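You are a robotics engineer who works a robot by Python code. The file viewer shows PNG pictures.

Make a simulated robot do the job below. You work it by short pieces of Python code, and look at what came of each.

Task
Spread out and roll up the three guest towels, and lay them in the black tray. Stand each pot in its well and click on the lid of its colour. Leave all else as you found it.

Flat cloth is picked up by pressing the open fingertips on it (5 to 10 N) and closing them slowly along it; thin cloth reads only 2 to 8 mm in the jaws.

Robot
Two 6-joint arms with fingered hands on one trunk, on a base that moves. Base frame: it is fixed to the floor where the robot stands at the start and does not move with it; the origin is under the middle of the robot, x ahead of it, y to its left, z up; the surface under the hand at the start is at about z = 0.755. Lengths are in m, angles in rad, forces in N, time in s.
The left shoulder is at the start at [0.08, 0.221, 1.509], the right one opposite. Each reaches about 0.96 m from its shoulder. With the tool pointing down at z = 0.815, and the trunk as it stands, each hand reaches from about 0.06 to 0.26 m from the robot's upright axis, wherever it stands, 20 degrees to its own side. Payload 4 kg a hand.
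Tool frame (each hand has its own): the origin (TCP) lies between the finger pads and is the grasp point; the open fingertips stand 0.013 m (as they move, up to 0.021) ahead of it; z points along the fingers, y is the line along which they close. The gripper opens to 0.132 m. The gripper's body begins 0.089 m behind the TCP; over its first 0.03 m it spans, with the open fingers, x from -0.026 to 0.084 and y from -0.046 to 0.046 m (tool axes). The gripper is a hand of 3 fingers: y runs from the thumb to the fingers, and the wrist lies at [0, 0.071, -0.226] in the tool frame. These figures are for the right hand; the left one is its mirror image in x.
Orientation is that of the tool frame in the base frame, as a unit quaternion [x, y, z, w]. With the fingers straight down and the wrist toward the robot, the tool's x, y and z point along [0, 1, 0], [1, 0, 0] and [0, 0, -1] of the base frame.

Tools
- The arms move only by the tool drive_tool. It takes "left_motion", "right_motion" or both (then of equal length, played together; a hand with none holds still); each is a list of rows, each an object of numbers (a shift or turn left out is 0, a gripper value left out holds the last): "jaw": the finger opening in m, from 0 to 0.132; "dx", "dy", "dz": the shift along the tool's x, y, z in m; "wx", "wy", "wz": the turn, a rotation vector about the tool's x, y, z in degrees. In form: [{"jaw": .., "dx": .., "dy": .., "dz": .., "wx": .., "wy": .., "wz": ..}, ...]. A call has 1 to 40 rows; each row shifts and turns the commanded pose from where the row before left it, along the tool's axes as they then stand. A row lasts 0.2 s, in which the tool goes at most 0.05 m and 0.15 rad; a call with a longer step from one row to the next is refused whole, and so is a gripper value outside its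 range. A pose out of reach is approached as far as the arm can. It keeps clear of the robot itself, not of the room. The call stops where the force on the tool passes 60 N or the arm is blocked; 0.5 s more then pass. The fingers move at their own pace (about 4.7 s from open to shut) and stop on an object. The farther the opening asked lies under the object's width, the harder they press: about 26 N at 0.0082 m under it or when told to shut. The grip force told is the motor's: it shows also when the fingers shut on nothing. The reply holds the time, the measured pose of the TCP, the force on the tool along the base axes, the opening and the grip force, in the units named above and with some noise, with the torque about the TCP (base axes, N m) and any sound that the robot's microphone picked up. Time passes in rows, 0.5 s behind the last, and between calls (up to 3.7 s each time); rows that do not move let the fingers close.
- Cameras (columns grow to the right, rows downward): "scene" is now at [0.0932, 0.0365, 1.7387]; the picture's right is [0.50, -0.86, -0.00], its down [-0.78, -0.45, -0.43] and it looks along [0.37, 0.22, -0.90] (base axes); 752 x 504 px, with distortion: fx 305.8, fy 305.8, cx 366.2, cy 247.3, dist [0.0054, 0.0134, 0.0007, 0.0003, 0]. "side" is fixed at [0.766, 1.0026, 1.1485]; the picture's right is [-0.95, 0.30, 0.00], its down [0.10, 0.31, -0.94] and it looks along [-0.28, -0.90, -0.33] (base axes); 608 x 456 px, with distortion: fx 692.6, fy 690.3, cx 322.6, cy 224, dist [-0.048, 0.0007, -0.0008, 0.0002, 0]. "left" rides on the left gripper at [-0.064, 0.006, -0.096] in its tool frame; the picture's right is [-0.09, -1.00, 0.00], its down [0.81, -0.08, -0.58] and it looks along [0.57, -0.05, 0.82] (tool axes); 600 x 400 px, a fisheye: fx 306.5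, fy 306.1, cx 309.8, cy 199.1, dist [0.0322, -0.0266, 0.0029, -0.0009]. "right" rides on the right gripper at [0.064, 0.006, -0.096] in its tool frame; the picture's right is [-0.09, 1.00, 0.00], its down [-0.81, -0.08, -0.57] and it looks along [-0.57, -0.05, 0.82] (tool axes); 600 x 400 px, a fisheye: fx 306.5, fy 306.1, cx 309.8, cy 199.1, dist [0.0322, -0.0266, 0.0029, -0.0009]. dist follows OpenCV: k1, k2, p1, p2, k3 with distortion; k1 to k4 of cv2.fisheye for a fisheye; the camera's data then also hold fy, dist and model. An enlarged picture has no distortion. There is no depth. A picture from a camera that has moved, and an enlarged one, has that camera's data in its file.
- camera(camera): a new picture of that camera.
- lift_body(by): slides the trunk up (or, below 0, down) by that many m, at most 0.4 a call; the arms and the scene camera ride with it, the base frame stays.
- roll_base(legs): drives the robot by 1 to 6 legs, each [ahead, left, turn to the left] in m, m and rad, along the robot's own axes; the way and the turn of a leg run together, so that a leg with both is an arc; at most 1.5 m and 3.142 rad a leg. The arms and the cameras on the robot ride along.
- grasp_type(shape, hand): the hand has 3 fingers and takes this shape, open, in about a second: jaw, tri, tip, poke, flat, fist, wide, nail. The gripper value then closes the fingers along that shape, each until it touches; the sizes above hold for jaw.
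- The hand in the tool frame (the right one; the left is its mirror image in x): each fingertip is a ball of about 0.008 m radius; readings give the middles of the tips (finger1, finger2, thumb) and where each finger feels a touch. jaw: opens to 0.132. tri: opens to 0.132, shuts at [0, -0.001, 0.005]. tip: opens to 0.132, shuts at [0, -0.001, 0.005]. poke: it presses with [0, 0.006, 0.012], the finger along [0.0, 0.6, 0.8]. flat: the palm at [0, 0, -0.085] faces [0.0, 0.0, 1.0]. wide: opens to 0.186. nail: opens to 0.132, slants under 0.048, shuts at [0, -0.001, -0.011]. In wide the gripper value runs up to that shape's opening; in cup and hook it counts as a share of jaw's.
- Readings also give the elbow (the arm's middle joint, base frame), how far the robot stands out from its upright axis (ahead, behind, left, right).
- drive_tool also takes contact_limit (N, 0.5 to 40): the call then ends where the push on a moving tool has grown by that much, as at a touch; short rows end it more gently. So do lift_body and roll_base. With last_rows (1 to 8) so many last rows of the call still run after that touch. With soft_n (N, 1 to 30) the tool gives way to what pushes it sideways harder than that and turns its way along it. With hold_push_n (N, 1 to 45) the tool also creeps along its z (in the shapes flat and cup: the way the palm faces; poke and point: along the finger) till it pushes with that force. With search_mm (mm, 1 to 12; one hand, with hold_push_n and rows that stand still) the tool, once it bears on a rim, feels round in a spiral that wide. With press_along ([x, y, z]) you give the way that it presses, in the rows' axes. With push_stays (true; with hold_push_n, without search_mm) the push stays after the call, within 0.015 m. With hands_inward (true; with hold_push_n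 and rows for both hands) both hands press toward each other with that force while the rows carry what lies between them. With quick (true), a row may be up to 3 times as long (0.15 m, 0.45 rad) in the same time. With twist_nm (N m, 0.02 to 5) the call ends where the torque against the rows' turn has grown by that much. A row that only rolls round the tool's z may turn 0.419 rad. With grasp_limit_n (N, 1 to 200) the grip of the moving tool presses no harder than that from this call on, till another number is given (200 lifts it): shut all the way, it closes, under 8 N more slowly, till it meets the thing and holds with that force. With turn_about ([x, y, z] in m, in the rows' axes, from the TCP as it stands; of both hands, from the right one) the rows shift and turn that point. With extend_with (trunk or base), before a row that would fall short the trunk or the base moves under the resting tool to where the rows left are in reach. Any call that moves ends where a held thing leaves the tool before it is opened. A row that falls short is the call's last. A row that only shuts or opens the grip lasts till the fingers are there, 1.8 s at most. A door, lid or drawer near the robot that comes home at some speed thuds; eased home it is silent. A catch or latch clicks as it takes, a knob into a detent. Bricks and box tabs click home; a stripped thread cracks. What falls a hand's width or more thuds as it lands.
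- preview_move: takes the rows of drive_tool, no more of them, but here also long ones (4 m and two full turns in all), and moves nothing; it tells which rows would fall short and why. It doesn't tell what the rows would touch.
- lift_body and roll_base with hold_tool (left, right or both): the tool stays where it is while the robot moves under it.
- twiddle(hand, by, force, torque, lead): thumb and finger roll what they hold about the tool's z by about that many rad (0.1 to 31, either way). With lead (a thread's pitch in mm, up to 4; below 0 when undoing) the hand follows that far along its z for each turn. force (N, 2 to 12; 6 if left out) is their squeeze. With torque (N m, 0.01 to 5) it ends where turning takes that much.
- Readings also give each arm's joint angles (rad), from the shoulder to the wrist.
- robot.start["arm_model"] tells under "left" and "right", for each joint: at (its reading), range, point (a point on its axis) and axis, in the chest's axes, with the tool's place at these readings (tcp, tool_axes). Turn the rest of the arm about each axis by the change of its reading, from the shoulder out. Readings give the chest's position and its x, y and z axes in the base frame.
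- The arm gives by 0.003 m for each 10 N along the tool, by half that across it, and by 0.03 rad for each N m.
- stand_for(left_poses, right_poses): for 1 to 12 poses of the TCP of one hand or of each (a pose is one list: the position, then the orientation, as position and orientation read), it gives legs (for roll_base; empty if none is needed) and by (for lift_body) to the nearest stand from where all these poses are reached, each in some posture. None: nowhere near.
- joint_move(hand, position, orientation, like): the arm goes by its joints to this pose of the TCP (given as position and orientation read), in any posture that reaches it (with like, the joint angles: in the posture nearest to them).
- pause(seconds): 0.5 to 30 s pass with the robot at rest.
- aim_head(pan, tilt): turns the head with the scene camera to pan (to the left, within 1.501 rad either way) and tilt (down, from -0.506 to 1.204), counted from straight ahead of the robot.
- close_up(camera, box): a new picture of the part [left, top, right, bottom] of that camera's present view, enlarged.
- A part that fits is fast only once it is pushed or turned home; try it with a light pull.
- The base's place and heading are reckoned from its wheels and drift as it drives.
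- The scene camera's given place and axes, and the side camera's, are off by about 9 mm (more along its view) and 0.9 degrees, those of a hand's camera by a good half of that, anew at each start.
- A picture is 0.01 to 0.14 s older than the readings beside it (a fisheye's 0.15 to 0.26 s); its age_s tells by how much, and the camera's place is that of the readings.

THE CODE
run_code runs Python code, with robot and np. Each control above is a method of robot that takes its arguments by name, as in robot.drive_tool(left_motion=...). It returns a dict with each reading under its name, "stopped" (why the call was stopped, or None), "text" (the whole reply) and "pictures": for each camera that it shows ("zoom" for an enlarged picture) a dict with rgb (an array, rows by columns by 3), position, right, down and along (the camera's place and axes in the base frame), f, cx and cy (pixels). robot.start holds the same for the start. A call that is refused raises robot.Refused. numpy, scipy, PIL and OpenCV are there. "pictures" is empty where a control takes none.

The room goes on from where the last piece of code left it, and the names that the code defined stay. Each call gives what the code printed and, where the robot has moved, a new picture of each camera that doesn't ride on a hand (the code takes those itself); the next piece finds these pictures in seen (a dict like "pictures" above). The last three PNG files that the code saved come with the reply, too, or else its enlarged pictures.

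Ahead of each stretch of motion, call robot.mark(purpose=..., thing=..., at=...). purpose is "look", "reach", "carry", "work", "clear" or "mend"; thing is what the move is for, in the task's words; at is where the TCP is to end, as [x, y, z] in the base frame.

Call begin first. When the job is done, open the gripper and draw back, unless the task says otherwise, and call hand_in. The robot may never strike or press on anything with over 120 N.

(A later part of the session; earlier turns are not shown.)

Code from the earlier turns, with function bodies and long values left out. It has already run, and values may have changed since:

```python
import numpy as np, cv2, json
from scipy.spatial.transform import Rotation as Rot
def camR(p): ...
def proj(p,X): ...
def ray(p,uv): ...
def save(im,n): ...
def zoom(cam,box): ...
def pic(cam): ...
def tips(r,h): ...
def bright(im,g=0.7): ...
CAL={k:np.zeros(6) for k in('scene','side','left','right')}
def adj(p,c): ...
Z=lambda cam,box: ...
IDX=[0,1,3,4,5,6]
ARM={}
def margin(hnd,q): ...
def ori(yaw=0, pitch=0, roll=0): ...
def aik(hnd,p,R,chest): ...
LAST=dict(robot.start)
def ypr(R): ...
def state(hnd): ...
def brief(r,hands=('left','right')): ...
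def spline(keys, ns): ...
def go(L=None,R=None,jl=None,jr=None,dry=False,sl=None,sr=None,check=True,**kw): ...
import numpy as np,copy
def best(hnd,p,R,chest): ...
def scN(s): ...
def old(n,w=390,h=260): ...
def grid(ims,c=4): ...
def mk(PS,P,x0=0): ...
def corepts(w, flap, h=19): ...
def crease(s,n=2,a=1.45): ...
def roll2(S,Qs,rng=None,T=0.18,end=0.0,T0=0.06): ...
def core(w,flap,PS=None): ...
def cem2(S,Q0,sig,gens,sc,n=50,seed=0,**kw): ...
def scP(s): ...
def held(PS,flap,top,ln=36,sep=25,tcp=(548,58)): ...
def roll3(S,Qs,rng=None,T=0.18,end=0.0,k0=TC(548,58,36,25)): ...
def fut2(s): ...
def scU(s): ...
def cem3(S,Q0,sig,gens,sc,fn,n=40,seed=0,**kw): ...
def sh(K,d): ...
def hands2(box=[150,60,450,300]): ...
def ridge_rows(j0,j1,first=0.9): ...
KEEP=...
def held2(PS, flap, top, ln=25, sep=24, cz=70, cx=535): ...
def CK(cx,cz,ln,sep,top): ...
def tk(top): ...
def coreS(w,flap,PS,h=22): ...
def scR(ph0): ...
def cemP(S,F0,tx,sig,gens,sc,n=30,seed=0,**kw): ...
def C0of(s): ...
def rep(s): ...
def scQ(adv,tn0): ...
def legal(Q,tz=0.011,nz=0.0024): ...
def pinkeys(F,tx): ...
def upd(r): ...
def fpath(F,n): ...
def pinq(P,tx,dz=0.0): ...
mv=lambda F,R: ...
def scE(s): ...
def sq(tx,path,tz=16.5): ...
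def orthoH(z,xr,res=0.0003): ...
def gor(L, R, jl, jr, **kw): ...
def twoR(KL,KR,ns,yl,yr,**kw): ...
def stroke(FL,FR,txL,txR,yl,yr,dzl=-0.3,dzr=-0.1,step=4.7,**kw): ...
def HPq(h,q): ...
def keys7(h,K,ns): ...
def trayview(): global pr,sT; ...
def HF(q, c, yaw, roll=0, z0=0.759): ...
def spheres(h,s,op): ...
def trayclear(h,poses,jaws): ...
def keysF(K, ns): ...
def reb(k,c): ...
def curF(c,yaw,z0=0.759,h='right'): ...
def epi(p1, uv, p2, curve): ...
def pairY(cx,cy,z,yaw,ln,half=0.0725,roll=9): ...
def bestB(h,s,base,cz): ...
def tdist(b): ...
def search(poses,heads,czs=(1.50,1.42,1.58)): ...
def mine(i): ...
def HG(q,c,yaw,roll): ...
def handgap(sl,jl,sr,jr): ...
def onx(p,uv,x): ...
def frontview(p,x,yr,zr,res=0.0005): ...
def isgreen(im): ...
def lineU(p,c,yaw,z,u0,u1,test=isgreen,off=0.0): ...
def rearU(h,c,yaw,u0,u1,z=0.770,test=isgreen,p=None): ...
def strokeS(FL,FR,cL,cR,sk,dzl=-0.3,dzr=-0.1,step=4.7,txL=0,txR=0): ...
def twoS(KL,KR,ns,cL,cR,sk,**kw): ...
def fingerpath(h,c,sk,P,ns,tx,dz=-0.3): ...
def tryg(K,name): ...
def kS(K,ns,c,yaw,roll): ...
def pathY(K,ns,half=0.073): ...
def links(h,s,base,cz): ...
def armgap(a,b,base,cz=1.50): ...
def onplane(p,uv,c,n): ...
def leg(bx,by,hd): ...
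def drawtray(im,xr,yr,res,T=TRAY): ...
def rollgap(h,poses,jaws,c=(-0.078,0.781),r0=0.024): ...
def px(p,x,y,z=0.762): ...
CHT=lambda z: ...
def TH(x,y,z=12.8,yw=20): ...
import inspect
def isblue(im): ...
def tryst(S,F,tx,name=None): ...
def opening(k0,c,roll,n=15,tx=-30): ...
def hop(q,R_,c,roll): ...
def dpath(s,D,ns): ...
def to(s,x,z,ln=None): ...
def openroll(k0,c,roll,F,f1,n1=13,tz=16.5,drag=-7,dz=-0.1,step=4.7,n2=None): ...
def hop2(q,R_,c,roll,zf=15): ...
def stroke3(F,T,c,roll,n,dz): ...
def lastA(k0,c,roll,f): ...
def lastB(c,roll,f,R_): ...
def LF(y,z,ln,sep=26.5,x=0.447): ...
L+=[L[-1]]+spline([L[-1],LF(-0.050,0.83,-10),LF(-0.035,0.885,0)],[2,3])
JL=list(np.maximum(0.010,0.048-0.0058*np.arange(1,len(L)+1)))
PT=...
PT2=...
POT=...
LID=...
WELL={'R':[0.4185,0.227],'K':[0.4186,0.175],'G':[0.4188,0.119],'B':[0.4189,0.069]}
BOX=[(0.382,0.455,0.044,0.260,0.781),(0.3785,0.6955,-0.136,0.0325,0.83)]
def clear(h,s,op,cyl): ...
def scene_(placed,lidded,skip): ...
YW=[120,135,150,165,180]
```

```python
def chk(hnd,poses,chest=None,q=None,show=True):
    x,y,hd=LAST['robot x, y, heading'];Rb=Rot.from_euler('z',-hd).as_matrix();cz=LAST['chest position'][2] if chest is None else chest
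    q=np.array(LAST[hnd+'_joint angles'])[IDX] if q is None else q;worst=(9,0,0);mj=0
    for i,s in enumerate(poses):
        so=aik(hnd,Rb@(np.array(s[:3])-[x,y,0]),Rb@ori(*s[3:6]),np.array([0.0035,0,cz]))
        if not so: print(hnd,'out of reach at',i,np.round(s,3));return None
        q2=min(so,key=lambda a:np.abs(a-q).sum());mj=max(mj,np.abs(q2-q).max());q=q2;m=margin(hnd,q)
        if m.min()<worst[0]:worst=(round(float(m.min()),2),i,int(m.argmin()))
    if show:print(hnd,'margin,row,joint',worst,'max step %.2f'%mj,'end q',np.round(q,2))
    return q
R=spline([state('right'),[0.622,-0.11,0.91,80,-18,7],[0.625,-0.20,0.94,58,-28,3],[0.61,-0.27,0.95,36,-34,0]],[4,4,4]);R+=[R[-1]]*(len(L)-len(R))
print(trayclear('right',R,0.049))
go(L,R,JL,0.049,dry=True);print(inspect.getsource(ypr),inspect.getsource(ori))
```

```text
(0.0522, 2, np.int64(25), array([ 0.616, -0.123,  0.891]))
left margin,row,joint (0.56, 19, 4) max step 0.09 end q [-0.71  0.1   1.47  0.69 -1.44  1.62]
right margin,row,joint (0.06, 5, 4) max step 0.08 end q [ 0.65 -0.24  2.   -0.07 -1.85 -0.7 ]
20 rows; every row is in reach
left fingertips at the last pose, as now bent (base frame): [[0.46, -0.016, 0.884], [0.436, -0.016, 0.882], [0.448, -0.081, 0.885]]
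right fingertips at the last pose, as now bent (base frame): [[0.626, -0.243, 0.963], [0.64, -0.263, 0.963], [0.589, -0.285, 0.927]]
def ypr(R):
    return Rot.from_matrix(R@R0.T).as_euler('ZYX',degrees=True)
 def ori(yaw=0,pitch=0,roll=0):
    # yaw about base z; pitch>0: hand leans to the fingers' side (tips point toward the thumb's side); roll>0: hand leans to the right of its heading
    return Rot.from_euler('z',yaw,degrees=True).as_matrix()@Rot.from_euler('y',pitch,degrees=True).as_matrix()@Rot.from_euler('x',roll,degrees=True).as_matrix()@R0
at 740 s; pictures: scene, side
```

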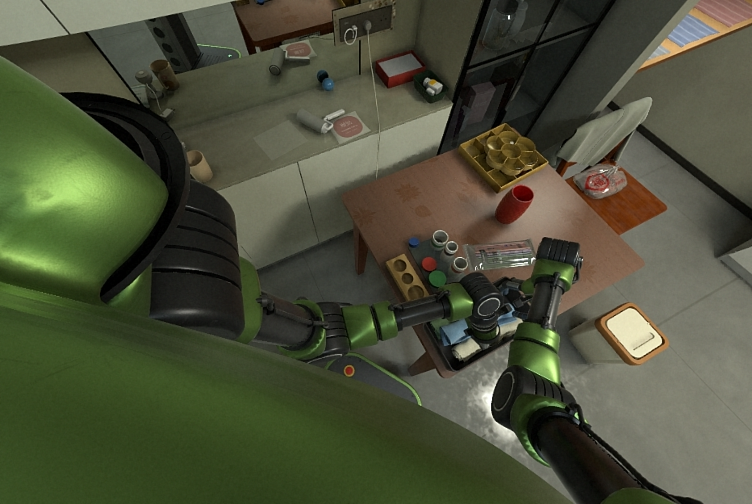

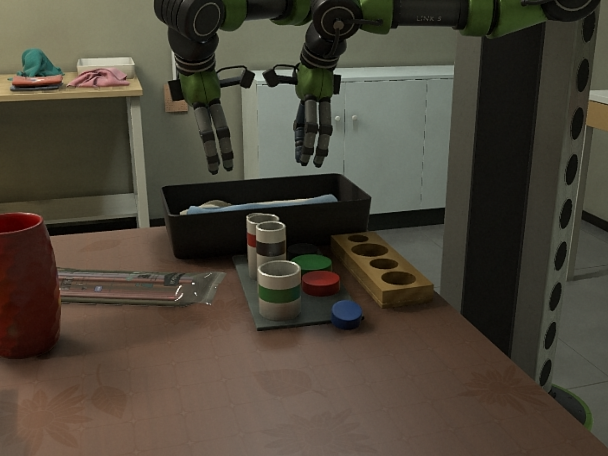

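```python
KEEP['L0']=pic('left');KEEP['R0']=pic('right');KEEP['S0']=Z('scene',[380,222,490,312])
robot.mark(purpose='work',thing='blue guest towel',at=[float(v) for v in L[14][:3]])
gor(L,R,JL,0.049)
save(bright(Z('side',[150,110,390,290])['rgb'],0.6),'e1.png')
pl=pic('left');save(bright(pl['rgb']),'h1.png')
sT=Z('scene',[410,280,530,390]);save(bright(sT['rgb']),'t1.png')
```

```text
t 744.7 stopped None
  left [ 0.4475 -0.0481  0.8891] [89.9 -0.1 -4.1] jaw 0.0099 grip 0.1 F [-0.1, -0.1, -0.8]
  right [ 0.6098 -0.2701  0.9495] [ 35.6 -34.1   0.4] jaw 0.049 grip 0.1 F [-0.5, 0.2, 0.5]
at 745 s; pictures: scene, side, e1.png, h1.png, t1.png
```

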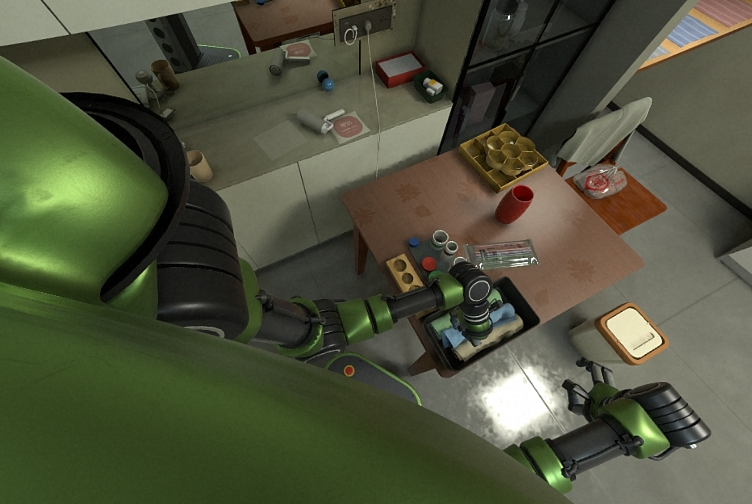

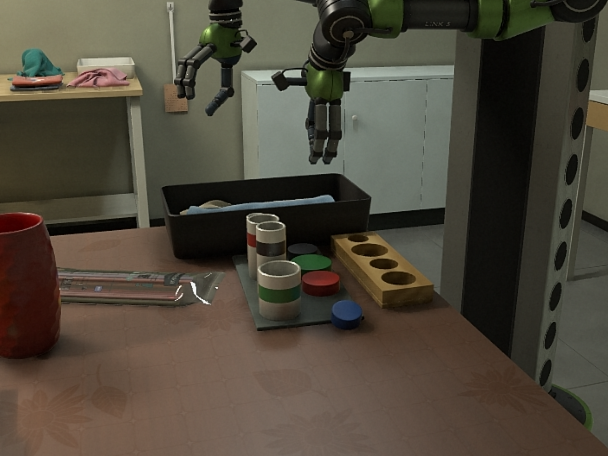

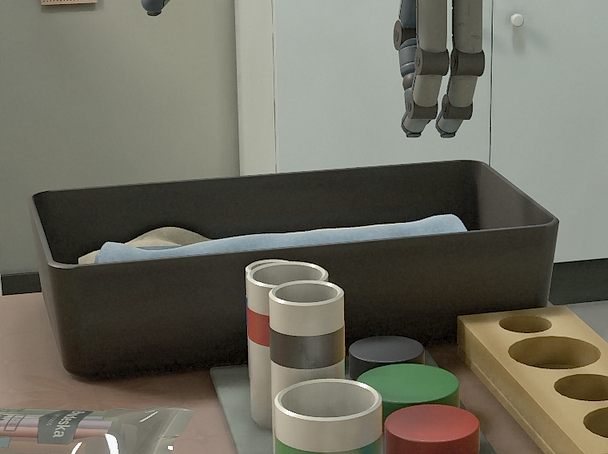

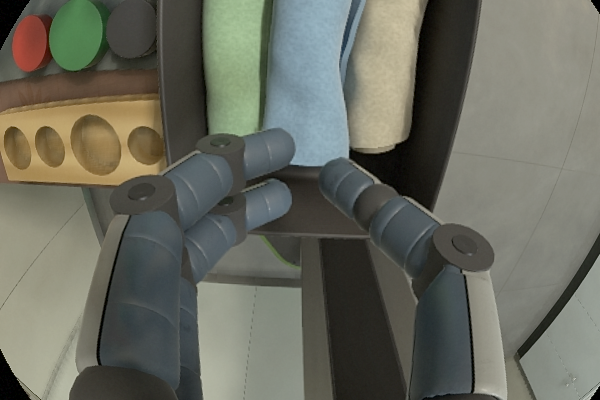

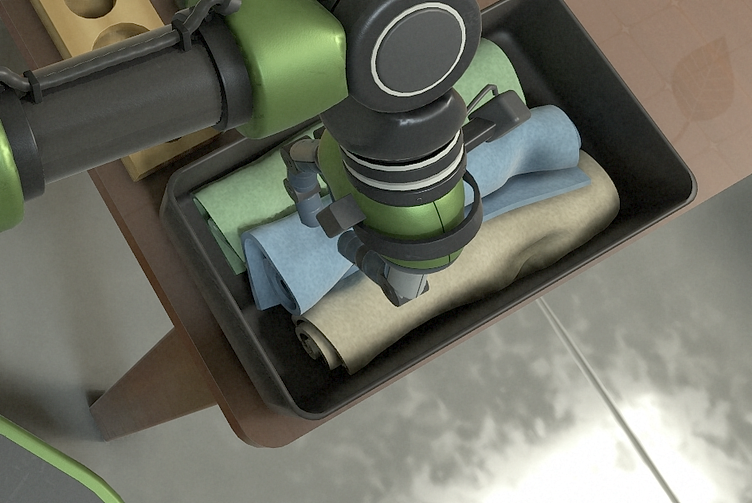

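```python
VIEWS=[]
def snap(cam='left',box=None,tag=''):
    p=pic(cam) if box is None else zoom(cam,box)
    VIEWS.append(dict(p=p,cam=cam,tag=tag,tcp=state('left').copy(),n=len(VIEWS)));return p
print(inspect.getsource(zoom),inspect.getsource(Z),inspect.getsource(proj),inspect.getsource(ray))
VIEWS.append(dict(p=KEEP['L0'],cam='left',tag='L0',n=0));snap(tag='L1')
L=spline([state('left'),[0.50,0.0,0.912,122,0,-2],[0.573,0.070,0.925,165,0,0]],[5,6]);chk('left',L)
robot.mark(purpose='reach',thing='blue pot',at=[0.573,0.070,0.82])
gor(L,None,list(np.minimum(0.046,0.010+0.005*np.arange(1,12))),None)
p1=snap(tag='overB high');save(bright(p1['rgb']),'h1.png')
sT=Z('scene',[380,222,490,312]);save(bright(sT['rgb']),'t1.png')
```

```text
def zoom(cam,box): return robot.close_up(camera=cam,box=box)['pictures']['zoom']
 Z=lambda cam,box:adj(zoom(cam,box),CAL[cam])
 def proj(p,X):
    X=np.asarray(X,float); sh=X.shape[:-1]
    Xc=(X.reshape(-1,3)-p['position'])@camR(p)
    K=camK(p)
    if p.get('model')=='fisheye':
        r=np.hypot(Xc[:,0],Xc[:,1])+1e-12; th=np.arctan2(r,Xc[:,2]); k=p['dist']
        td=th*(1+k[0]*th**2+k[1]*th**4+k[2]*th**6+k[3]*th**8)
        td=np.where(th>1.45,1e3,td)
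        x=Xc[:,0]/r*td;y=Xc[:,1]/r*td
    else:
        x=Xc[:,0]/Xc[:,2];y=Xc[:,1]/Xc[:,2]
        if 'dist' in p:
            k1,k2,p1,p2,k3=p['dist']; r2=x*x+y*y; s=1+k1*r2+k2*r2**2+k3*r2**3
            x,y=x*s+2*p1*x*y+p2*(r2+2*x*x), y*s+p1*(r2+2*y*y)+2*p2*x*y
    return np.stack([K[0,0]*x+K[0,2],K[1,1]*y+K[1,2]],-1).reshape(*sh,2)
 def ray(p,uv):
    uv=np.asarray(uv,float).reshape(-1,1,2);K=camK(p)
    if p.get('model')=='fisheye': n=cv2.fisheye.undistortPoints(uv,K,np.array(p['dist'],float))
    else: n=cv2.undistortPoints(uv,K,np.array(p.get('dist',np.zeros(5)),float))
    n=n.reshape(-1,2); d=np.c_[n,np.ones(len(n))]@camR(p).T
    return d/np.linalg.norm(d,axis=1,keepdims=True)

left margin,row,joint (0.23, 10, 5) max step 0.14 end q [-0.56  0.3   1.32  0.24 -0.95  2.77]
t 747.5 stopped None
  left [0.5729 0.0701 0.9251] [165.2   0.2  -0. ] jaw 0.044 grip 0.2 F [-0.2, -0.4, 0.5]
at 748 s; pictures: scene, side, h1.png, t1.png
```

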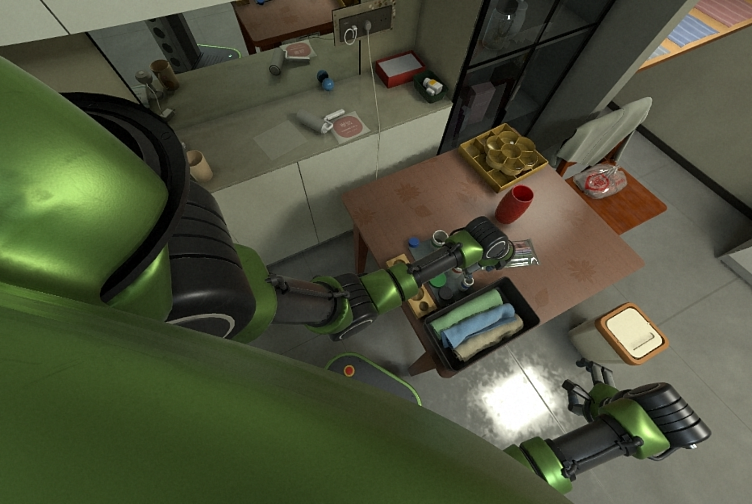

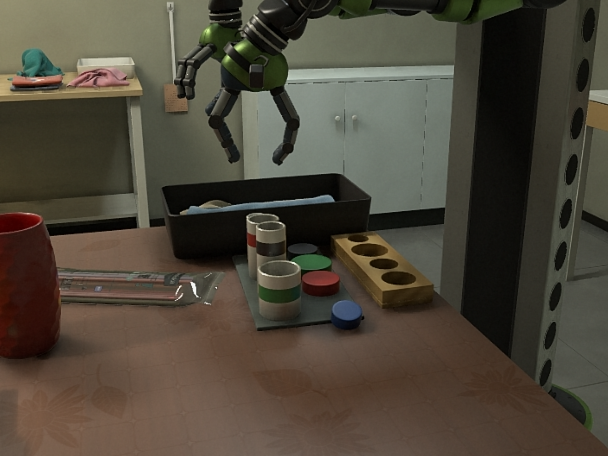

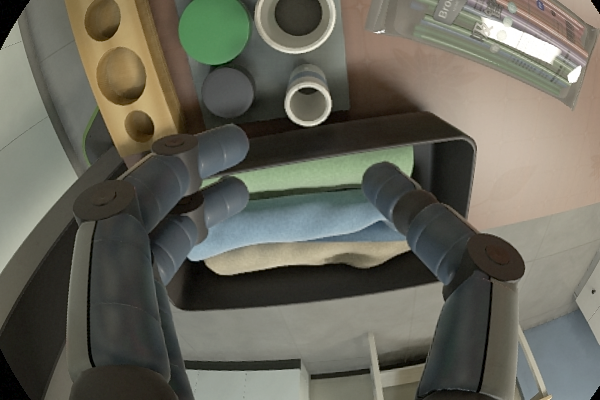

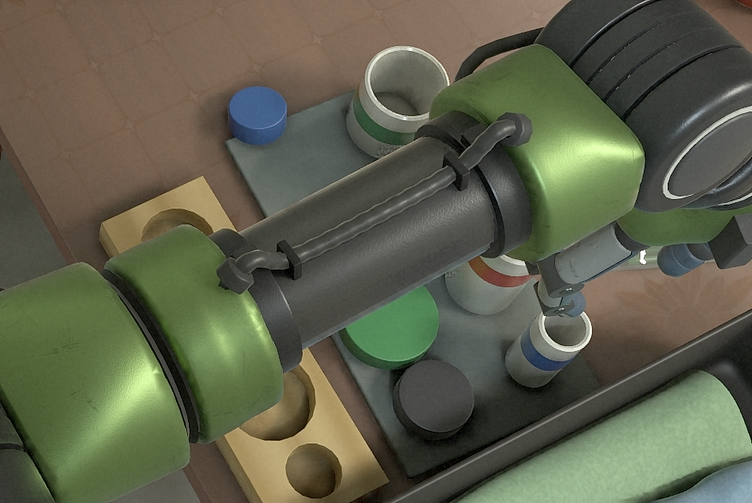

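```python
sT=Z('scene',[415,270,545,385]);save(bright(sT['rgb'],0.7),'t1.png')
z1=snap('left',[230,0,390,140],'B high zoom');z2=snap('left',[60,0,260,160],'rack high zoom');save(np.hstack([bright(z1['rgb']),bright(z2['rgb'])]),'h1.png')
d1=snap('side',[235,200,375,335],'side pots');d2=snap('side',[320,215,445,320],'side rack');save(np.hstack([bright(d1['rgb'])[:450],bright(d2['rgb'])[:450]]),'e1.png')
print(z1['rgb'].shape,z2['rgb'].shape,d1['rgb'].shape,d2['rgb'].shape)
```

```text
(600, 600, 3) (600, 600, 3) (454, 608, 3) (454, 608, 3)
at 748 s; pictures: t1.png, h1.png, e1.png
```

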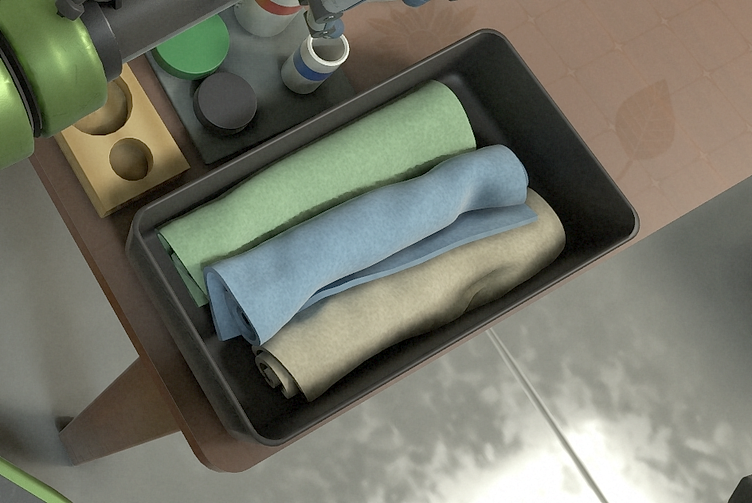

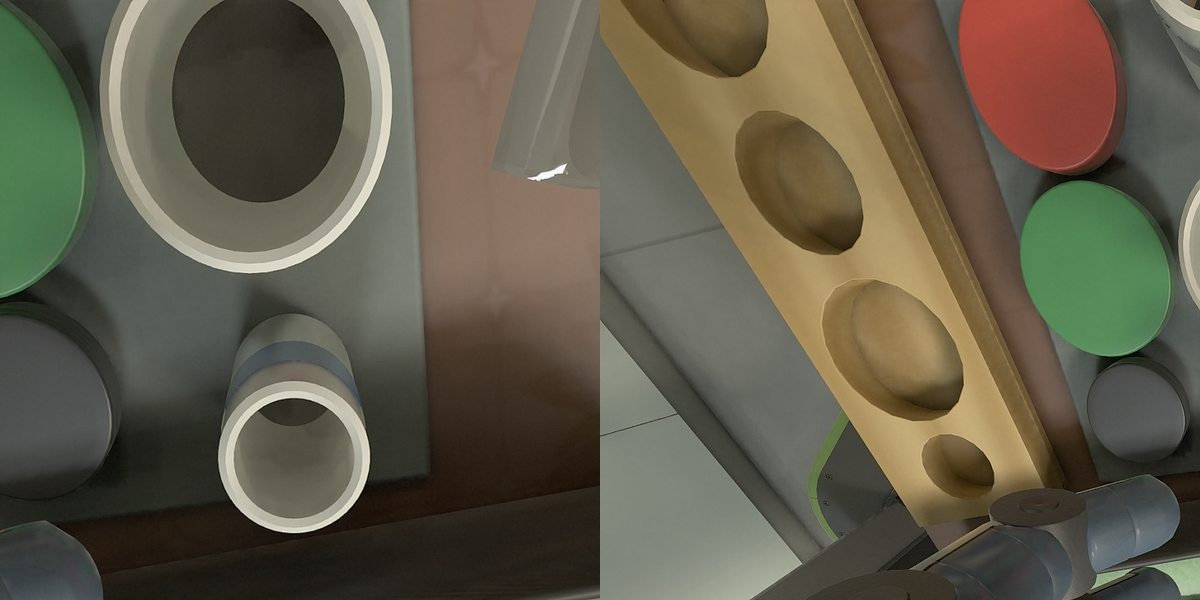

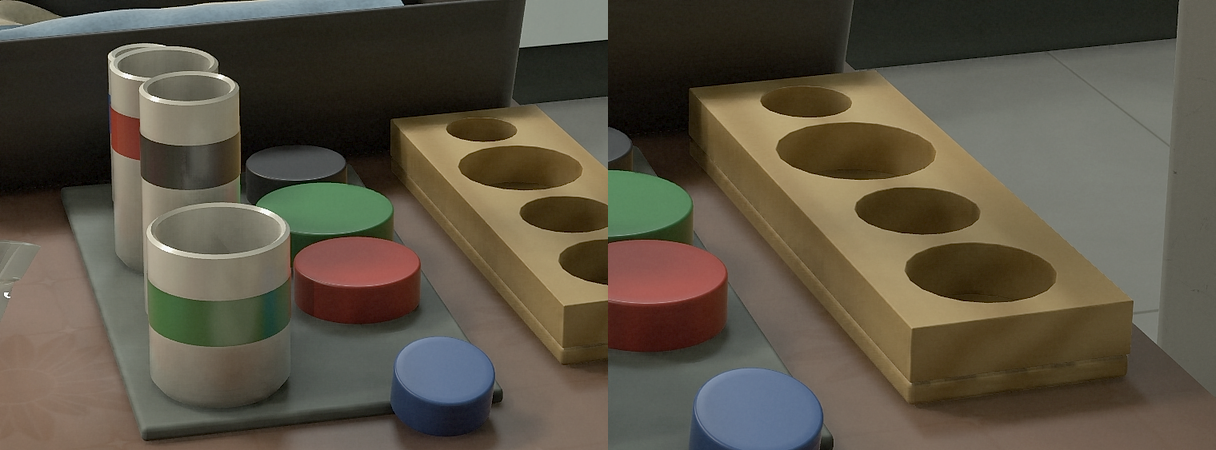

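```python
r=upd(robot.lift_body(by=-0.05));brief(r);print(r['chest position'])
p1=snap(tag='overB low')
z1=snap('left',[230,40,390,180],'B low zoom');z2=snap('left',[20,0,260,170],'rack low zoom');save(np.hstack([bright(z1['rgb']),bright(z2['rgb'])]),'h1.png')
save(bright(p1['rgb']),'e1.png')
VIEWS.append(dict(p=KEEP['S0'],cam='scene',tag='S0',n=len(VIEWS)))
for v in VIEWS:print(v['n'],v['cam'],v['tag'],np.round(v['p']['position'],3),v['p'].get('f'),v['p'].get('age_s'))
```

```text
t 748.9 stopped None
  left [0.5728 0.0705 0.8751] [165.    0.2  -0. ] jaw 0.044 grip 0.0 F [0.0, -0.6, 0.5]
  right [ 0.6101 -0.2699  0.8999] [ 35.6 -34.1   0.4] jaw 0.049 grip 0.1 F [-0.4, -0.1, 0.9]
[0.0737, -0.1547, 1.4708]
0 left L0 [ 0.517 -0.058  0.993] 306.5 0.237
1 left L1 [ 0.505 -0.044  0.99 ] 306.5 0.22
2 left overB high [0.583 0.132 1.021] 306.5 0.214
3 left B high zoom [0.583 0.132 1.021] 967.6 0.214
4 left rack high zoom [0.583 0.132 1.021] 519.3 0.214
5 side side pots [0.766 1.003 1.148] 2317.8 0.021
6 side side rack [0.766 1.003 1.148] 2980.6 0.021
7 left overB low [0.584 0.132 0.971] 306.5 0.215
8 left B low zoom [0.584 0.132 0.971] 1026.8 0.215
9 left rack low zoom [0.584 0.132 0.971] 292.9 0.215
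10 scene S0 [ 0.131 -0.076  1.749] 1712.2 0.049
at 749 s; pictures: scene, side, h1.png, e1.png
```

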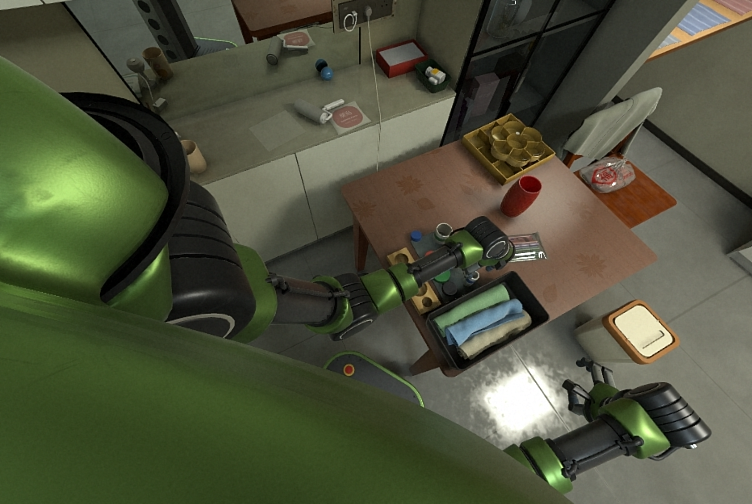

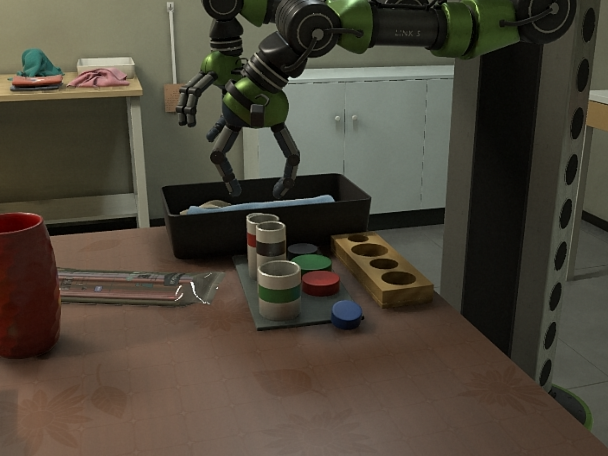

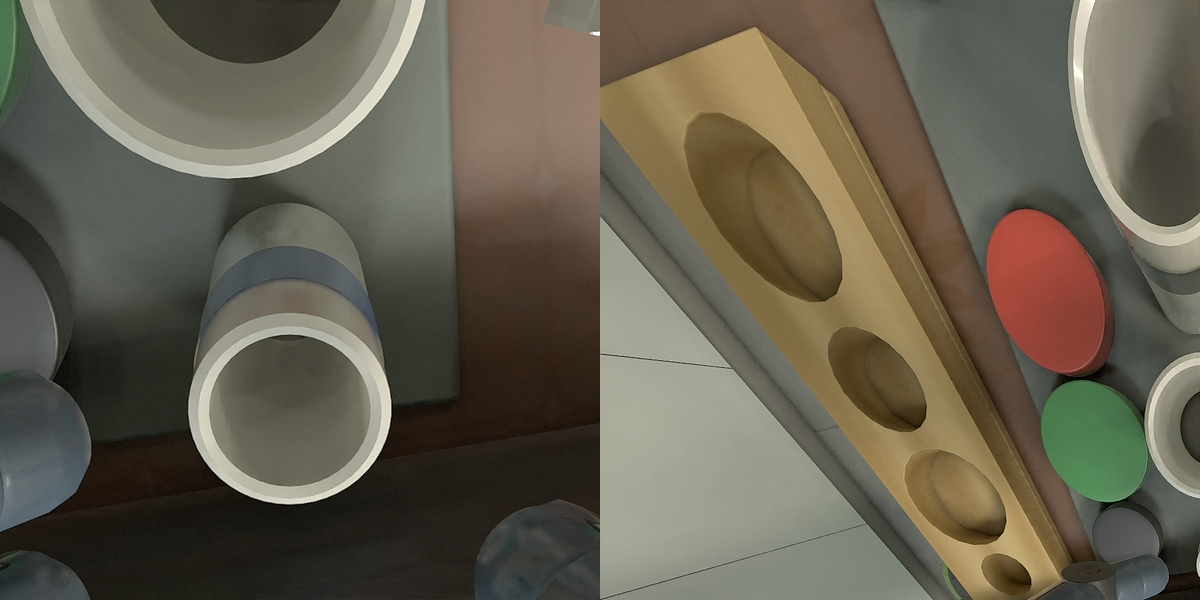

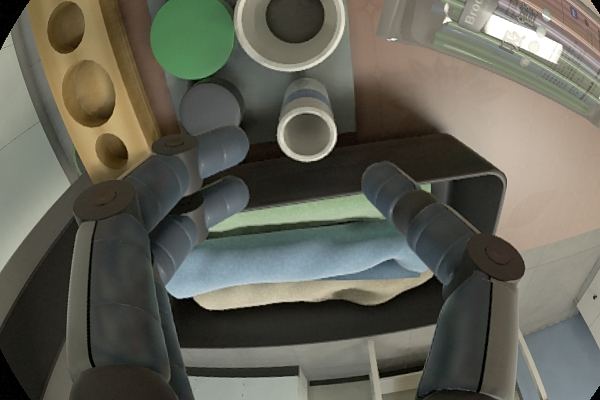

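```python
from scipy.optimize import least_squares
from scipy.ndimage import gaussian_filter1d,gaussian_filter,map_coordinates
CIR={'wR':[0.4185,0.227,0.781,0.023],'wK':[0.4186,0.175,0.781,0.020],'wG':[0.4188,0.119,0.781,0.027],'wB':[0.4189,0.069,0.781,0.016],
'pG':[0.5845,0.2457,0.822,0.0255],'pK':[0.5813,0.1873,0.856,0.0185],'pR':[0.578,0.127,0.847,0.022],'pB':[0.573,0.070,0.835,0.0145],
'lB':[0.5116,0.288,0.7755,0.0175],'lR':[0.5144,0.189,0.777,0.024],'lG':[0.511,0.131,0.777,0.028],'lK':[0.508,0.0755,0.777,0.0205]}
RCT=ori(*VIEWS[2]['tcp'][3:]).T@camR(VIEWS[2]['p'])
for v in VIEWS:
    if v['cam']=='left':v['Rt']=ori(*v['tcp'][3:]) if 'tcp' in v else camR(v['p'])@RCT.T
COR={'left':np.zeros(6),'side':np.zeros(6),'scene':np.zeros(6)}
a_=adj(pic('side'),CAL['side']);b_=pic('side');COR['side']=np.r_[a_['position']-b_['position'],Rot.from_matrix(camR(a_)@camR(b_).T).as_rotvec()];print(COR['side'])
def cor(v,C=None,e=None):
    c=(COR if C is None else C)[v['cam']];p=v['p'];q=dict(p);Rt=v['Rt'] if v['cam']=='left' else np.eye(3)
    dR=Rot.from_rotvec(Rt@c[3:]).as_matrix();q['position']=p['position']+Rt@c[:3]
    if e is not None:dR=Rot.from_rotvec(e[3:]).as_matrix()@dR;q['position']=q['position']+e[:3]
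    q['right'],q['down'],q['along']=(dR@camR(p)).T;return q
def snap(cam='left',box=None,tag=''):
    p=pic(cam) if box is None else zoom(cam,box);s=state('left').copy()
    VIEWS.append(dict(p=p,cam=cam,tag=tag,tcp=s,Rt=ori(*s[3:]),n=len(VIEWS)));return cor(VIEWS[-1])
def patch(p,c,half,res=0.0002):
    g=np.arange(-half,half,res);X=np.stack(np.broadcast_arrays(c[0]-g[:,None],c[1]-g[None],c[2]),-1);uv=proj(p,X).astype(np.float32)
    h,w=p['rgb'].shape[:2];front=((X-p['position'])@p['along'])>0.01
    ok=(uv[...,0]>1)&(uv[...,0]<w-2)&(uv[...,1]>1)&(uv[...,1]<h-2)&front
    return cv2.remap(p['rgb'],uv[...,0],uv[...,1],cv2.INTER_CUBIC)*ok[...,None].astype(np.uint8),ok,g
def findc(v,name,c=None,sr=0.005,dr=0.0015,res=0.0002,sign=None):
    c=np.array(CIR[name] if c is None else c);p=cor(v);half=c[3]+sr+0.004;im,ok,g=patch(p,c,half,res)
    if ok.mean()<0.3:return None
    f=im.astype(float);Y=np.log(f.max(2)+12) if name[0]=='l' else np.log(f.mean(2)+12);sg=(1 if name[0]=='w' else -1) if sign is None else sign
    ok=cv2.erode(ok.astype(np.uint8),np.ones((9,9)))>0
    gy,gx=np.gradient(gaussian_filter(Y,1.2));gx*=ok;gy*=ok;n=len(g);o=half/res
    a=np.linspace(0,2*np.pi,90,endpoint=False);ca,sa=np.cos(a),np.sin(a);bs=(-9,)
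    D=np.arange(-sr,sr+1e-9,0.0004)/res;DX,DY=[u.ravel() for u in np.meshgrid(D,D)]
    for r_ in (c[3]+np.arange(-dr,dr+1e-9,0.0003))/res:
        cc=np.round(o+DX[:,None]+r_*ca).astype(int).clip(0,n-1);rr=np.round(o+DY[:,None]+r_*sa).astype(int).clip(0,n-1)
        G=sg*(gx[rr,cc]*ca+gy[rr,cc]*sa);s=(np.sign(G)*np.sqrt(np.abs(G).clip(0,0.08))).mean(1);i=s.argmax()
        if s[i]>bs[0]:bs=(s[i],o+DX[i],o+DY[i],r_)
    _,x0,y0,r0=bs;t=np.arange(-4,4.01,0.25);cc=x0+(r0+t[None])*ca[:,None];rr=y0+(r0+t[None])*sa[:,None]
    G=sg*(map_coordinates(gx,[rr,cc],order=1)*ca[:,None]+map_coordinates(gy,[rr,cc],order=1)*sa[:,None]);k=G.argmax(1);st=G.max(1)
    good=(k>0)&(k<len(t)-1)&(st>0.008);P=np.c_[cc[np.arange(90),k],rr[np.arange(90),k]]
    if good.sum()<15:return None
    for it in range(3):
        q=least_squares(lambda q:np.hypot(P[good,0]-q[0],P[good,1]-q[1])-q[2],[x0,y0,r0],loss='soft_l1',f_scale=0.7).x;e=np.hypot(P[:,0]-q[0],P[:,1]-q[1])-q[2];good&=np.abs(e)<2.2
        if good.sum()<15:return None
    X=np.c_[c[0]+half-P[good,1]*res,c[1]+half-P[good,0]*res,np.full(good.sum(),c[2])]
    vis=bright(im,0.6).copy()
    for u in P[good]:cv2.circle(vis,(int(round(u[0])),int(round(u[1]))),1,(255,0,255),-1)
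    vis=cv2.resize(vis,(200,200),interpolation=cv2.INTER_AREA);cv2.putText(vis,'%d %s %d'%(v['n'],name,good.sum()),(2,12),0,0.45,(255,255,0),1)
    return dict(v=v['n'],name=name,uv=proj(p,X),fit=np.array([c[0]+half-q[1]*res,c[1]+half-q[0]*res,c[2],q[2]*res]),vis=vis,n=int(good.sum()))
want={1:['wR','wK','wG','lR','lG'],3:['pB','pR'],4:['wK','wG','wB','lR','lG','lK'],5:['pG','pK','pR','lR','lG','lK','lB'],6:['wR','wK','wG','wB'],8:['pB'],9:['wR','wK','wG','wB','lR','lG'],7:['wK','wG','wB','lG','pR','pB'],10:list(CIR)}
OBS=[]
for i,ns_ in want.items():
    for nm in ns_:
        o=findc(VIEWS[i],nm,sr=0.008 if i in(5,6,10) else 0.005)
        if o:OBS.append(o);print(i,nm,np.round(o['fit']*1e3,1),o['n'])
save(grid([o['vis'] for o in OBS],9),'m1.png')
```

```text
[-0.0007  0.0009 -0.0009 -0.0012  0.0064  0.0062]
1 lG [508.5 136.3 777.   26.8] 17
3 pB [573.5  74.1 835.   14.6] 89
3 pR [575.9 130.4 847.   21.7] 62
4 wK [415.2 176.2 781.   20.1] 90
4 wG [416.  120.4 781.   27. ] 90
4 wB [416.7  70.6 781.   16.1] 85
4 lR [511.  190.8 777.   25.1] 60
4 lG [508.7 133.2 777.   29.1] 86
4 lK [506.7  78.6 777.   21.8] 82
5 pG [586.6 246.1 822.   26.1] 65
5 pK [583.  185.7 856.   19.3] 40
5 pR [580.6 128.5 847.   22.2] 40
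5 lR [516.6 187.9 777.   25.2] 76
5 lG [513.4 129.9 777.   29.2] 69
5 lK [510.6  75.2 777.   22.2] 76
5 lB [515.8 295.8 775.5  16.5] 22
6 wR [420.3 226.4 781.   23. ] 90
6 wK [420.4 174.4 781.   20. ] 87
6 wG [420.5 118.5 781.   26.9] 90
6 wB [420.6  68.9 781.   15.9] 74
8 pB [572.8  74.9 835.   14.3] 90
9 wR [414.4 228.4 781.   23.1] 90
9 wK [414.8 176.7 781.   20.2] 90
9 wG [415.3 121.  781.   27. ] 90
9 wB [415.6  71.2 781.   16. ] 85
9 lR [510.9 190.6 777.   25.1] 86
9 lG [508.1 133.2 777.   29. ] 86
7 wK [414.8 176.9 781.   20. ] 79
7 wG [415.3 121.3 781.   26.9] 88
7 wB [415.5  71.5 781.   15.9] 89
7 lG [508.  133.3 777.   29. ] 66
7 pR [575.2 130.4 847.   21.5] 55
7 pB [572.6  75.  835.   14.6] 89
10 wR [416.  228.4 781.   23. ] 90
10 wK [416.5 176.4 781.   20. ] 90
10 wG [417.1 120.4 781.   27. ] 71
10 wB [416.   65.1 781.   15.2] 26
10 pG [581.2 247.2 822.   26. ] 90
10 pK [579.5 189.5 856.   19. ] 88
10 pR [576.3 129.4 847.   22. ] 89
10 pB [577.   70.4 835.   14.1] 40
10 lB [507.9 287.5 775.5  17.8] 39
10 lR [512.1 190.7 777.   25.3] 85
10 lG [509.4 132.9 777.   29.2] 84
10 lK [501.1  67.6 777.   19.9] 31
at 749 s; pictures: m1.png
```

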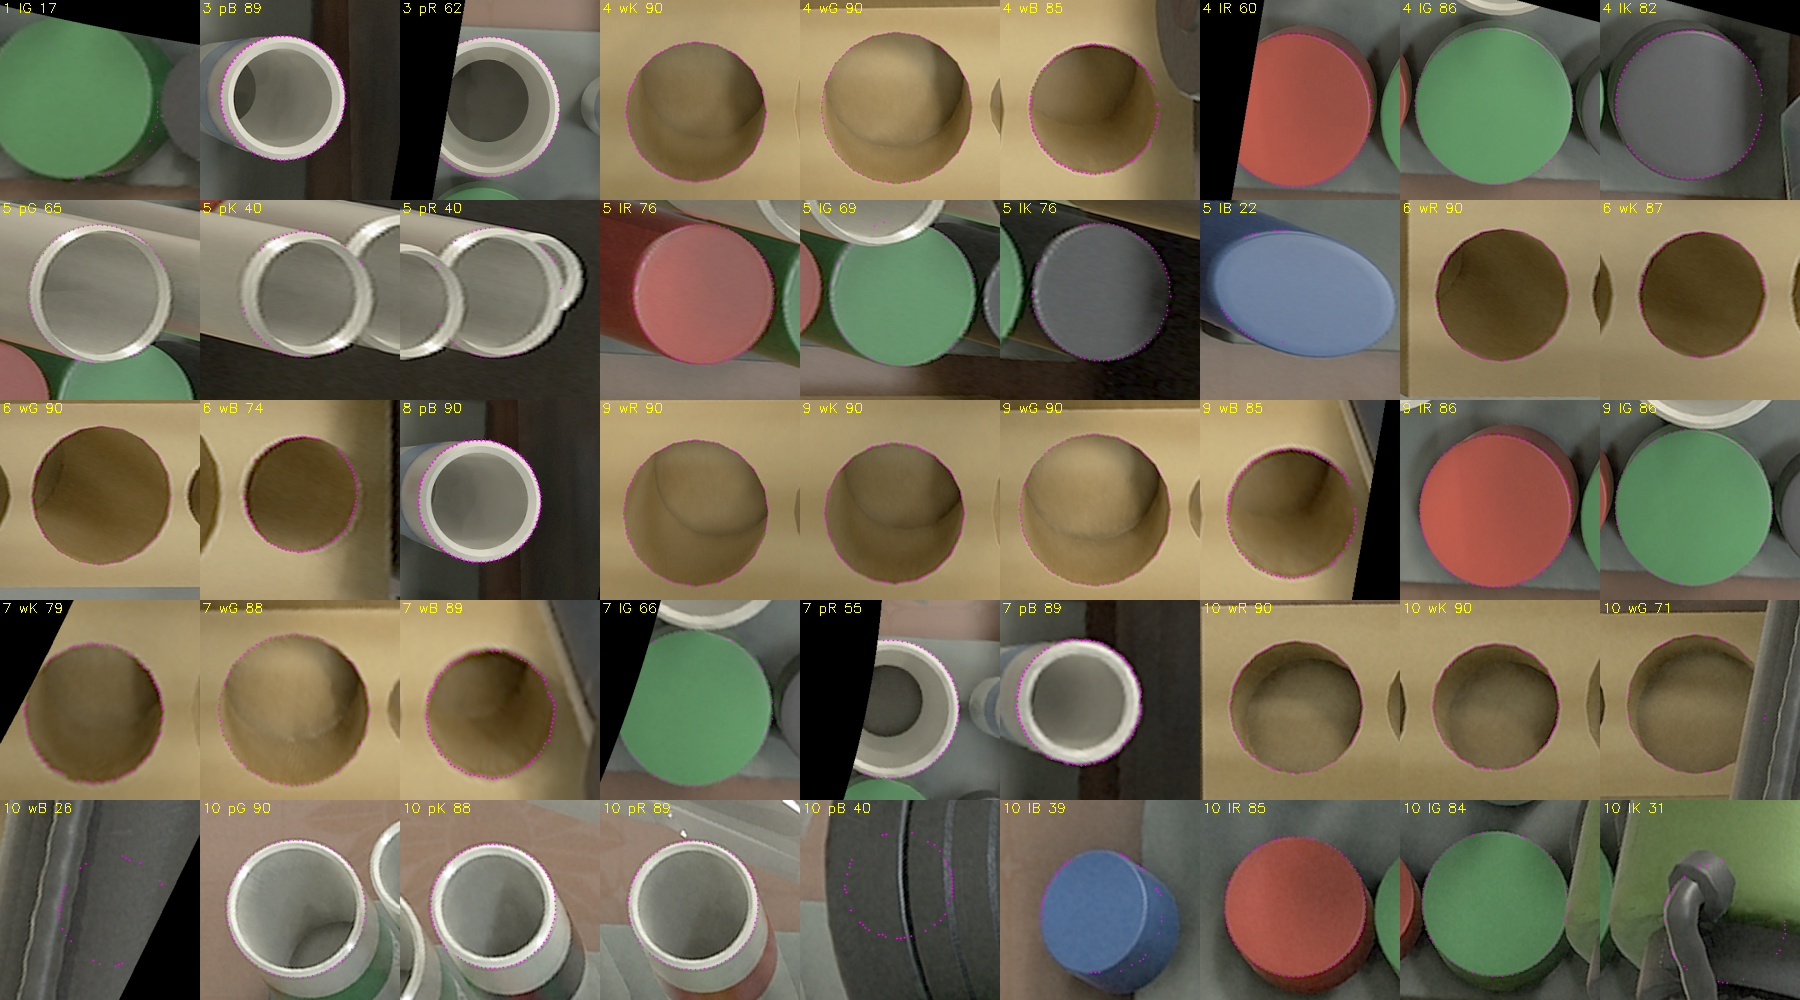

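```python
for k,r_ in dict(pG=0.026,pK=0.019,pR=0.022,pB=0.0146,lR=0.0252,lG=0.0291,lK=0.0221).items():CIR[k][3]=r_
OBS=[o for o in OBS if not((o['v']==10 and o['name'] in('wB','pB','lK','lB')) or o['name']=='lB' or o['v']==1)]
new=[]
for i,ns_ in {1:['wR','wK','wG','wB','lR','lG','lK'],0:['wR','wK','wG','lR','lG','lK']}.items():
    for nm in ns_:
        o=findc(VIEWS[i],nm,sr=0.016,dr=0.0009)
        if o:new.append(o);print(i,nm,np.round(o['fit']*1e3,1),o['n'])
save(grid([o['vis'] for o in new],7),'m1.png')
```

```text
1 wR [414.7 243.6 781.   22.7] 26
1 wK [415.3 189.8 781.   21.1] 70
1 wG [416.3 130.3 781.   28.2] 70
1 wB [417.5  77.6 781.   16.5] 82
1 lR [515.1 204.  777.   26.6] 40
1 lG [512.3 142.7 777.   30.6] 39
1 lK [508.9  86.5 777.   22. ] 45
0 wR [417.7 234.4 781.   23.4] 75
0 wK [418.6 180.9 781.   20.2] 80
0 wG [419.2 123.7 781.   27.3] 40
0 lR [515.7 195.2 777.   26. ] 66
0 lG [513.2 136.2 777.   29.9] 76
0 lK [510.6  80.9 777.   22.2] 64
at 749 s; pictures: m1.png
```

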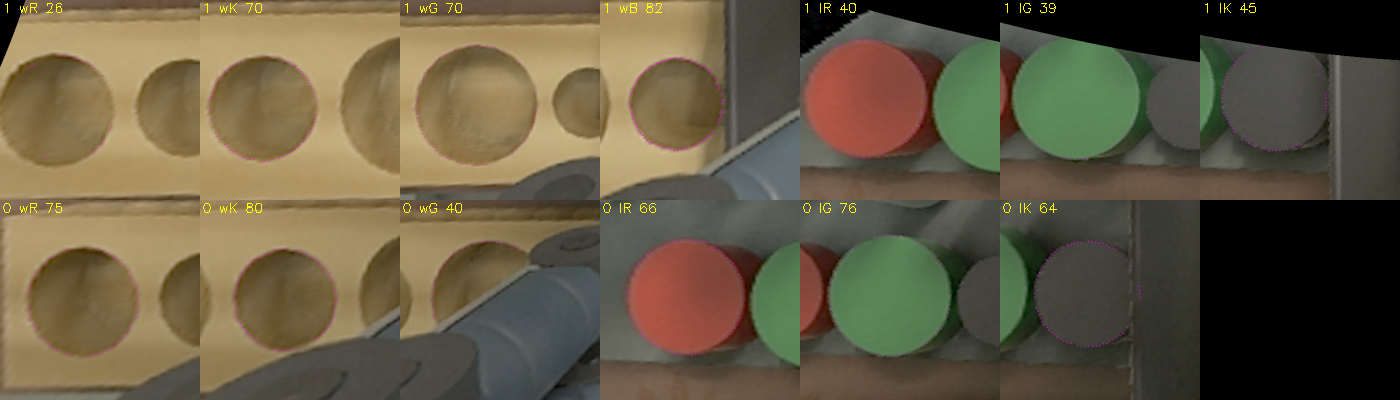

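```python
zf=snap('left',[190,110,280,220],'fingers');zt=snap('left',[340,140,430,230],'thumb')
T=tips(LAST,'left');ims=[]
def ballring(p,c,r,n=90):
    d=c-p['position'];D=np.linalg.norm(d);d/=D;u=np.cross(d,[0,0,1.]);u/=np.linalg.norm(u);w=np.cross(d,u);a=np.linspace(0,2*np.pi,n,endpoint=False)
    return c-d*r*r/D+np.sqrt(r*r-r**4/D**2)*(np.cos(a)[:,None]*u+np.sin(a)[:,None]*w)
for p,cs in((zf,T[:2]),(zt,T[2:])):
    im=bright(p['rgb'],0.55).copy()
    for c in cs:
        for u in proj(p,ballring(p,c,0.008)):cv2.circle(im,(int(u[0]),int(u[1])),1,(255,0,255),-1)
    ims.append(im)
save(np.hstack(ims),'h1.png');print(LAST['left_fingertips'],T)
d1=snap('side',[205,150,315,240],'side tips');im=bright(d1['rgb'],0.55).copy()
for c in T:
    for u in proj(d1,ballring(d1,c,0.008,40)):cv2.circle(im,(int(u[0]),int(u[1])),1,(255,0,255),-1)
save(im,'e1.png')
```

```text
[[-0.0124, 0.0306, 0.0051], [0.0124, 0.0315, 0.0049], [-0.0002, -0.032, 0.0051]] [[0.5465 0.0904 0.8699]
 [0.5392 0.0666 0.8701]
 [0.6038 0.0624 0.8701]]
at 749 s; pictures: h1.png, e1.png
```

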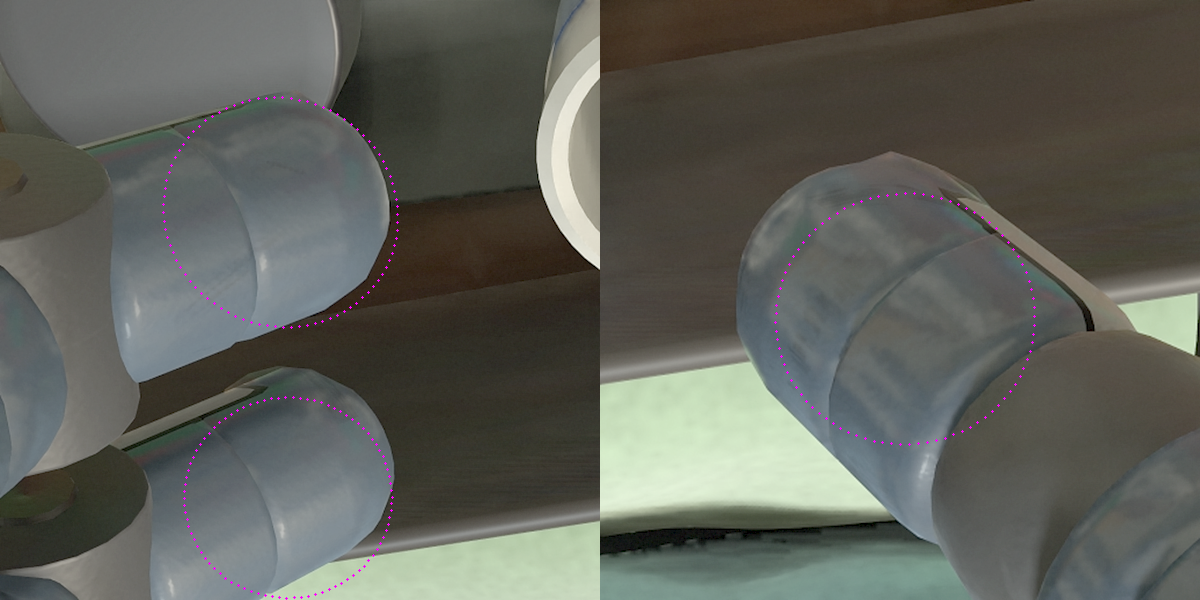

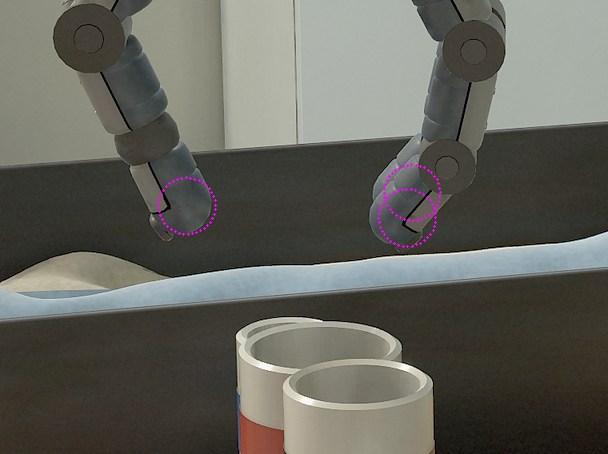

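```python
s=state('left');TN=np.array(s[:3])+np.array([[-0.012,0.031,0.005],[0.012,0.031,0.005],[0,-0.032,0.0045]])@ori(*s[3:]).T
nF,nT,nS=[v['n'] for v in VIEWS[-3:]]
PTS=[(nF,(273,208),TN[0],0.001),(nF,(292,470),TN[1],0.001),(nT,(267,285),TN[2],0.001),(nS,(183,207),TN[2],0.001),(nS,(399,218),TN[0],0.001)]
def poseid(v):return (v['cam'],)+tuple(np.round(v['tcp'][:3],3)) if v['cam']=='left' else None
def BA(OBS,PTS=(),show=True,sig=0.0003):
    names=sorted({o['name'] for o in OBS});cams=['left','side','scene'];ids=sorted({poseid(VIEWS[o['v']]) for o in OBS}-{None})
    x0=np.r_[np.ravel([CIR[n] for n in names]),np.ravel([COR[c] for c in cams]),np.zeros(6*len(ids))];n4=4*len(names)
    loc=[ray(VIEWS[o['v']]['p'],o['uv'])@camR(VIEWS[o['v']]['p']) for o in OBS];locp=[ray(VIEWS[q[0]]['p'],q[1])@camR(VIEWS[q[0]]['p']) for q in PTS]
    def un(x):return dict(zip(names,x[:n4].reshape(-1,4))),dict(zip(cams,x[n4:n4+18].reshape(3,6))),dict(zip(ids,x[n4+18:].reshape(-1,6)))
    def parts(x):
        Cc,C,E=un(x);out=[];cache={}
        def cam(i):
            if i not in cache:q=cor(VIEWS[i],C,E.get(poseid(VIEWS[i])));cache[i]=(q['position'],camR(q))
            return cache[i]
        for o,l in zip(OBS,loc):
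            P,Rm=cam(o['v']);d=l@Rm.T;c=Cc[o['name']];X=P+d*((c[2]-P[2])/d[:,2])[:,None];w=X[:,:2]-c[:2];rr=np.linalg.norm(w,axis=1)
            k=np.sqrt(1+(np.sum(w/rr[:,None]*d[:,:2],1)/d[:,2])**2);out.append((rr-c[3])/k/sig/np.sqrt(len(l)/6)/(2 if o['name'][0]=='l' else 1))
        for q,l in zip(PTS,locp):
            P,Rm=cam(q[0]);d=(l@Rm.T)[0];out.append(np.cross(q[2]-P,d)/q[3])
        out.append(C['left']/[.003,.003,.003,.006,.006,.006]);out.append(C['side']/[.01,.01,.01,.015,.015,.015]);out.append(C['scene']/[.005,.005,.005,.01,.01,.01])
        for e in E.values():out.append(e/[.0005,.0005,.0005,.002,.002,.002])
        zs=[Cc[n][2] for n in names if n[0]=='w'];out.append(np.diff(zs)/0.0001);out.append(np.array([np.mean(zs)-0.781])/0.001)
        return out
    r=least_squares(lambda x:np.concatenate(parts(x)),x0,loss='soft_l1',x_scale=0.001);Cc,C,E=un(r.x)
    cov=np.sqrt(np.diag(np.linalg.pinv(r.jac.T@r.jac)))
    for i,n in enumerate(names):
        CIR[n]=list(Cc[n])
        if show:print(n,np.round(Cc[n]*1e3,1),np.round(cov[4*i:4*i+4]*1e3,1))
    COR.update(C)
    if show:
        print({k:np.round(v*1e3,1).tolist() for k,v in C.items()});pp=parts(r.x)
        print([(o['v'],o['name'],round(float(np.sqrt(np.sum(e**2)/6)),1)) for o,e in zip(OBS,pp) if np.sqrt(np.sum(e**2)/6)>0.9]);print([np.round(e,1).tolist() for e in pp[len(OBS):len(OBS)+len(PTS)]])
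    return E
E_=BA(OBS,PTS)
```

```text
lG [510.1 133.  778.   29.2] [0.8 1.1 1.1 0.2]
lK [507.7  78.2 778.   22. ] [0.8 1.1 1.1 0.2]
lR [512.8 190.9 777.9  25.3] [0.9 1.2 1.1 0.2]
pB [574.4  71.9 832.4  15.1] [0.7 1.5 2.9 0.3]
pG [582.5 247.8 821.9  26.1] [1.1 1.3 1.  0.2]
pK [580.  189.8 856.9  19.1] [0.9 1.1 0.9 0.1]
pR [577.2 129.9 847.   22.1] [0.7 1.  0.9 0.1]
wB [417.6  70.9 782.2  16. ] [1.  1.3 1.1 0.1]
wG [417.3 120.8 782.2  27. ] [1.  1.3 1.1 0.1]
wK [416.8 176.7 782.3  20.1] [1.1 1.3 1.1 0.1]
wR [416.4 228.7 782.2  23.1] [1.2 1.4 1.1 0.1]
{'left': [0.4, -0.8, -3.2, 6.7, -2.5, 2.8], 'side': [-7.7, 5.6, -1.0, -1.5, 10.0, 12.1], 'scene': [-5.0, 1.6, 0.2, -0.6, -4.7, -2.6]}
[]
[[-0.8, -0.6, 0.5], [-0.1, -0.7, 0.5], [0.6, -0.1, 0.2], [1.1, 0.3, -1.8], [0.1, 0.1, -0.5]]
at 749 s; pictures: none, as the robot has not moved
```

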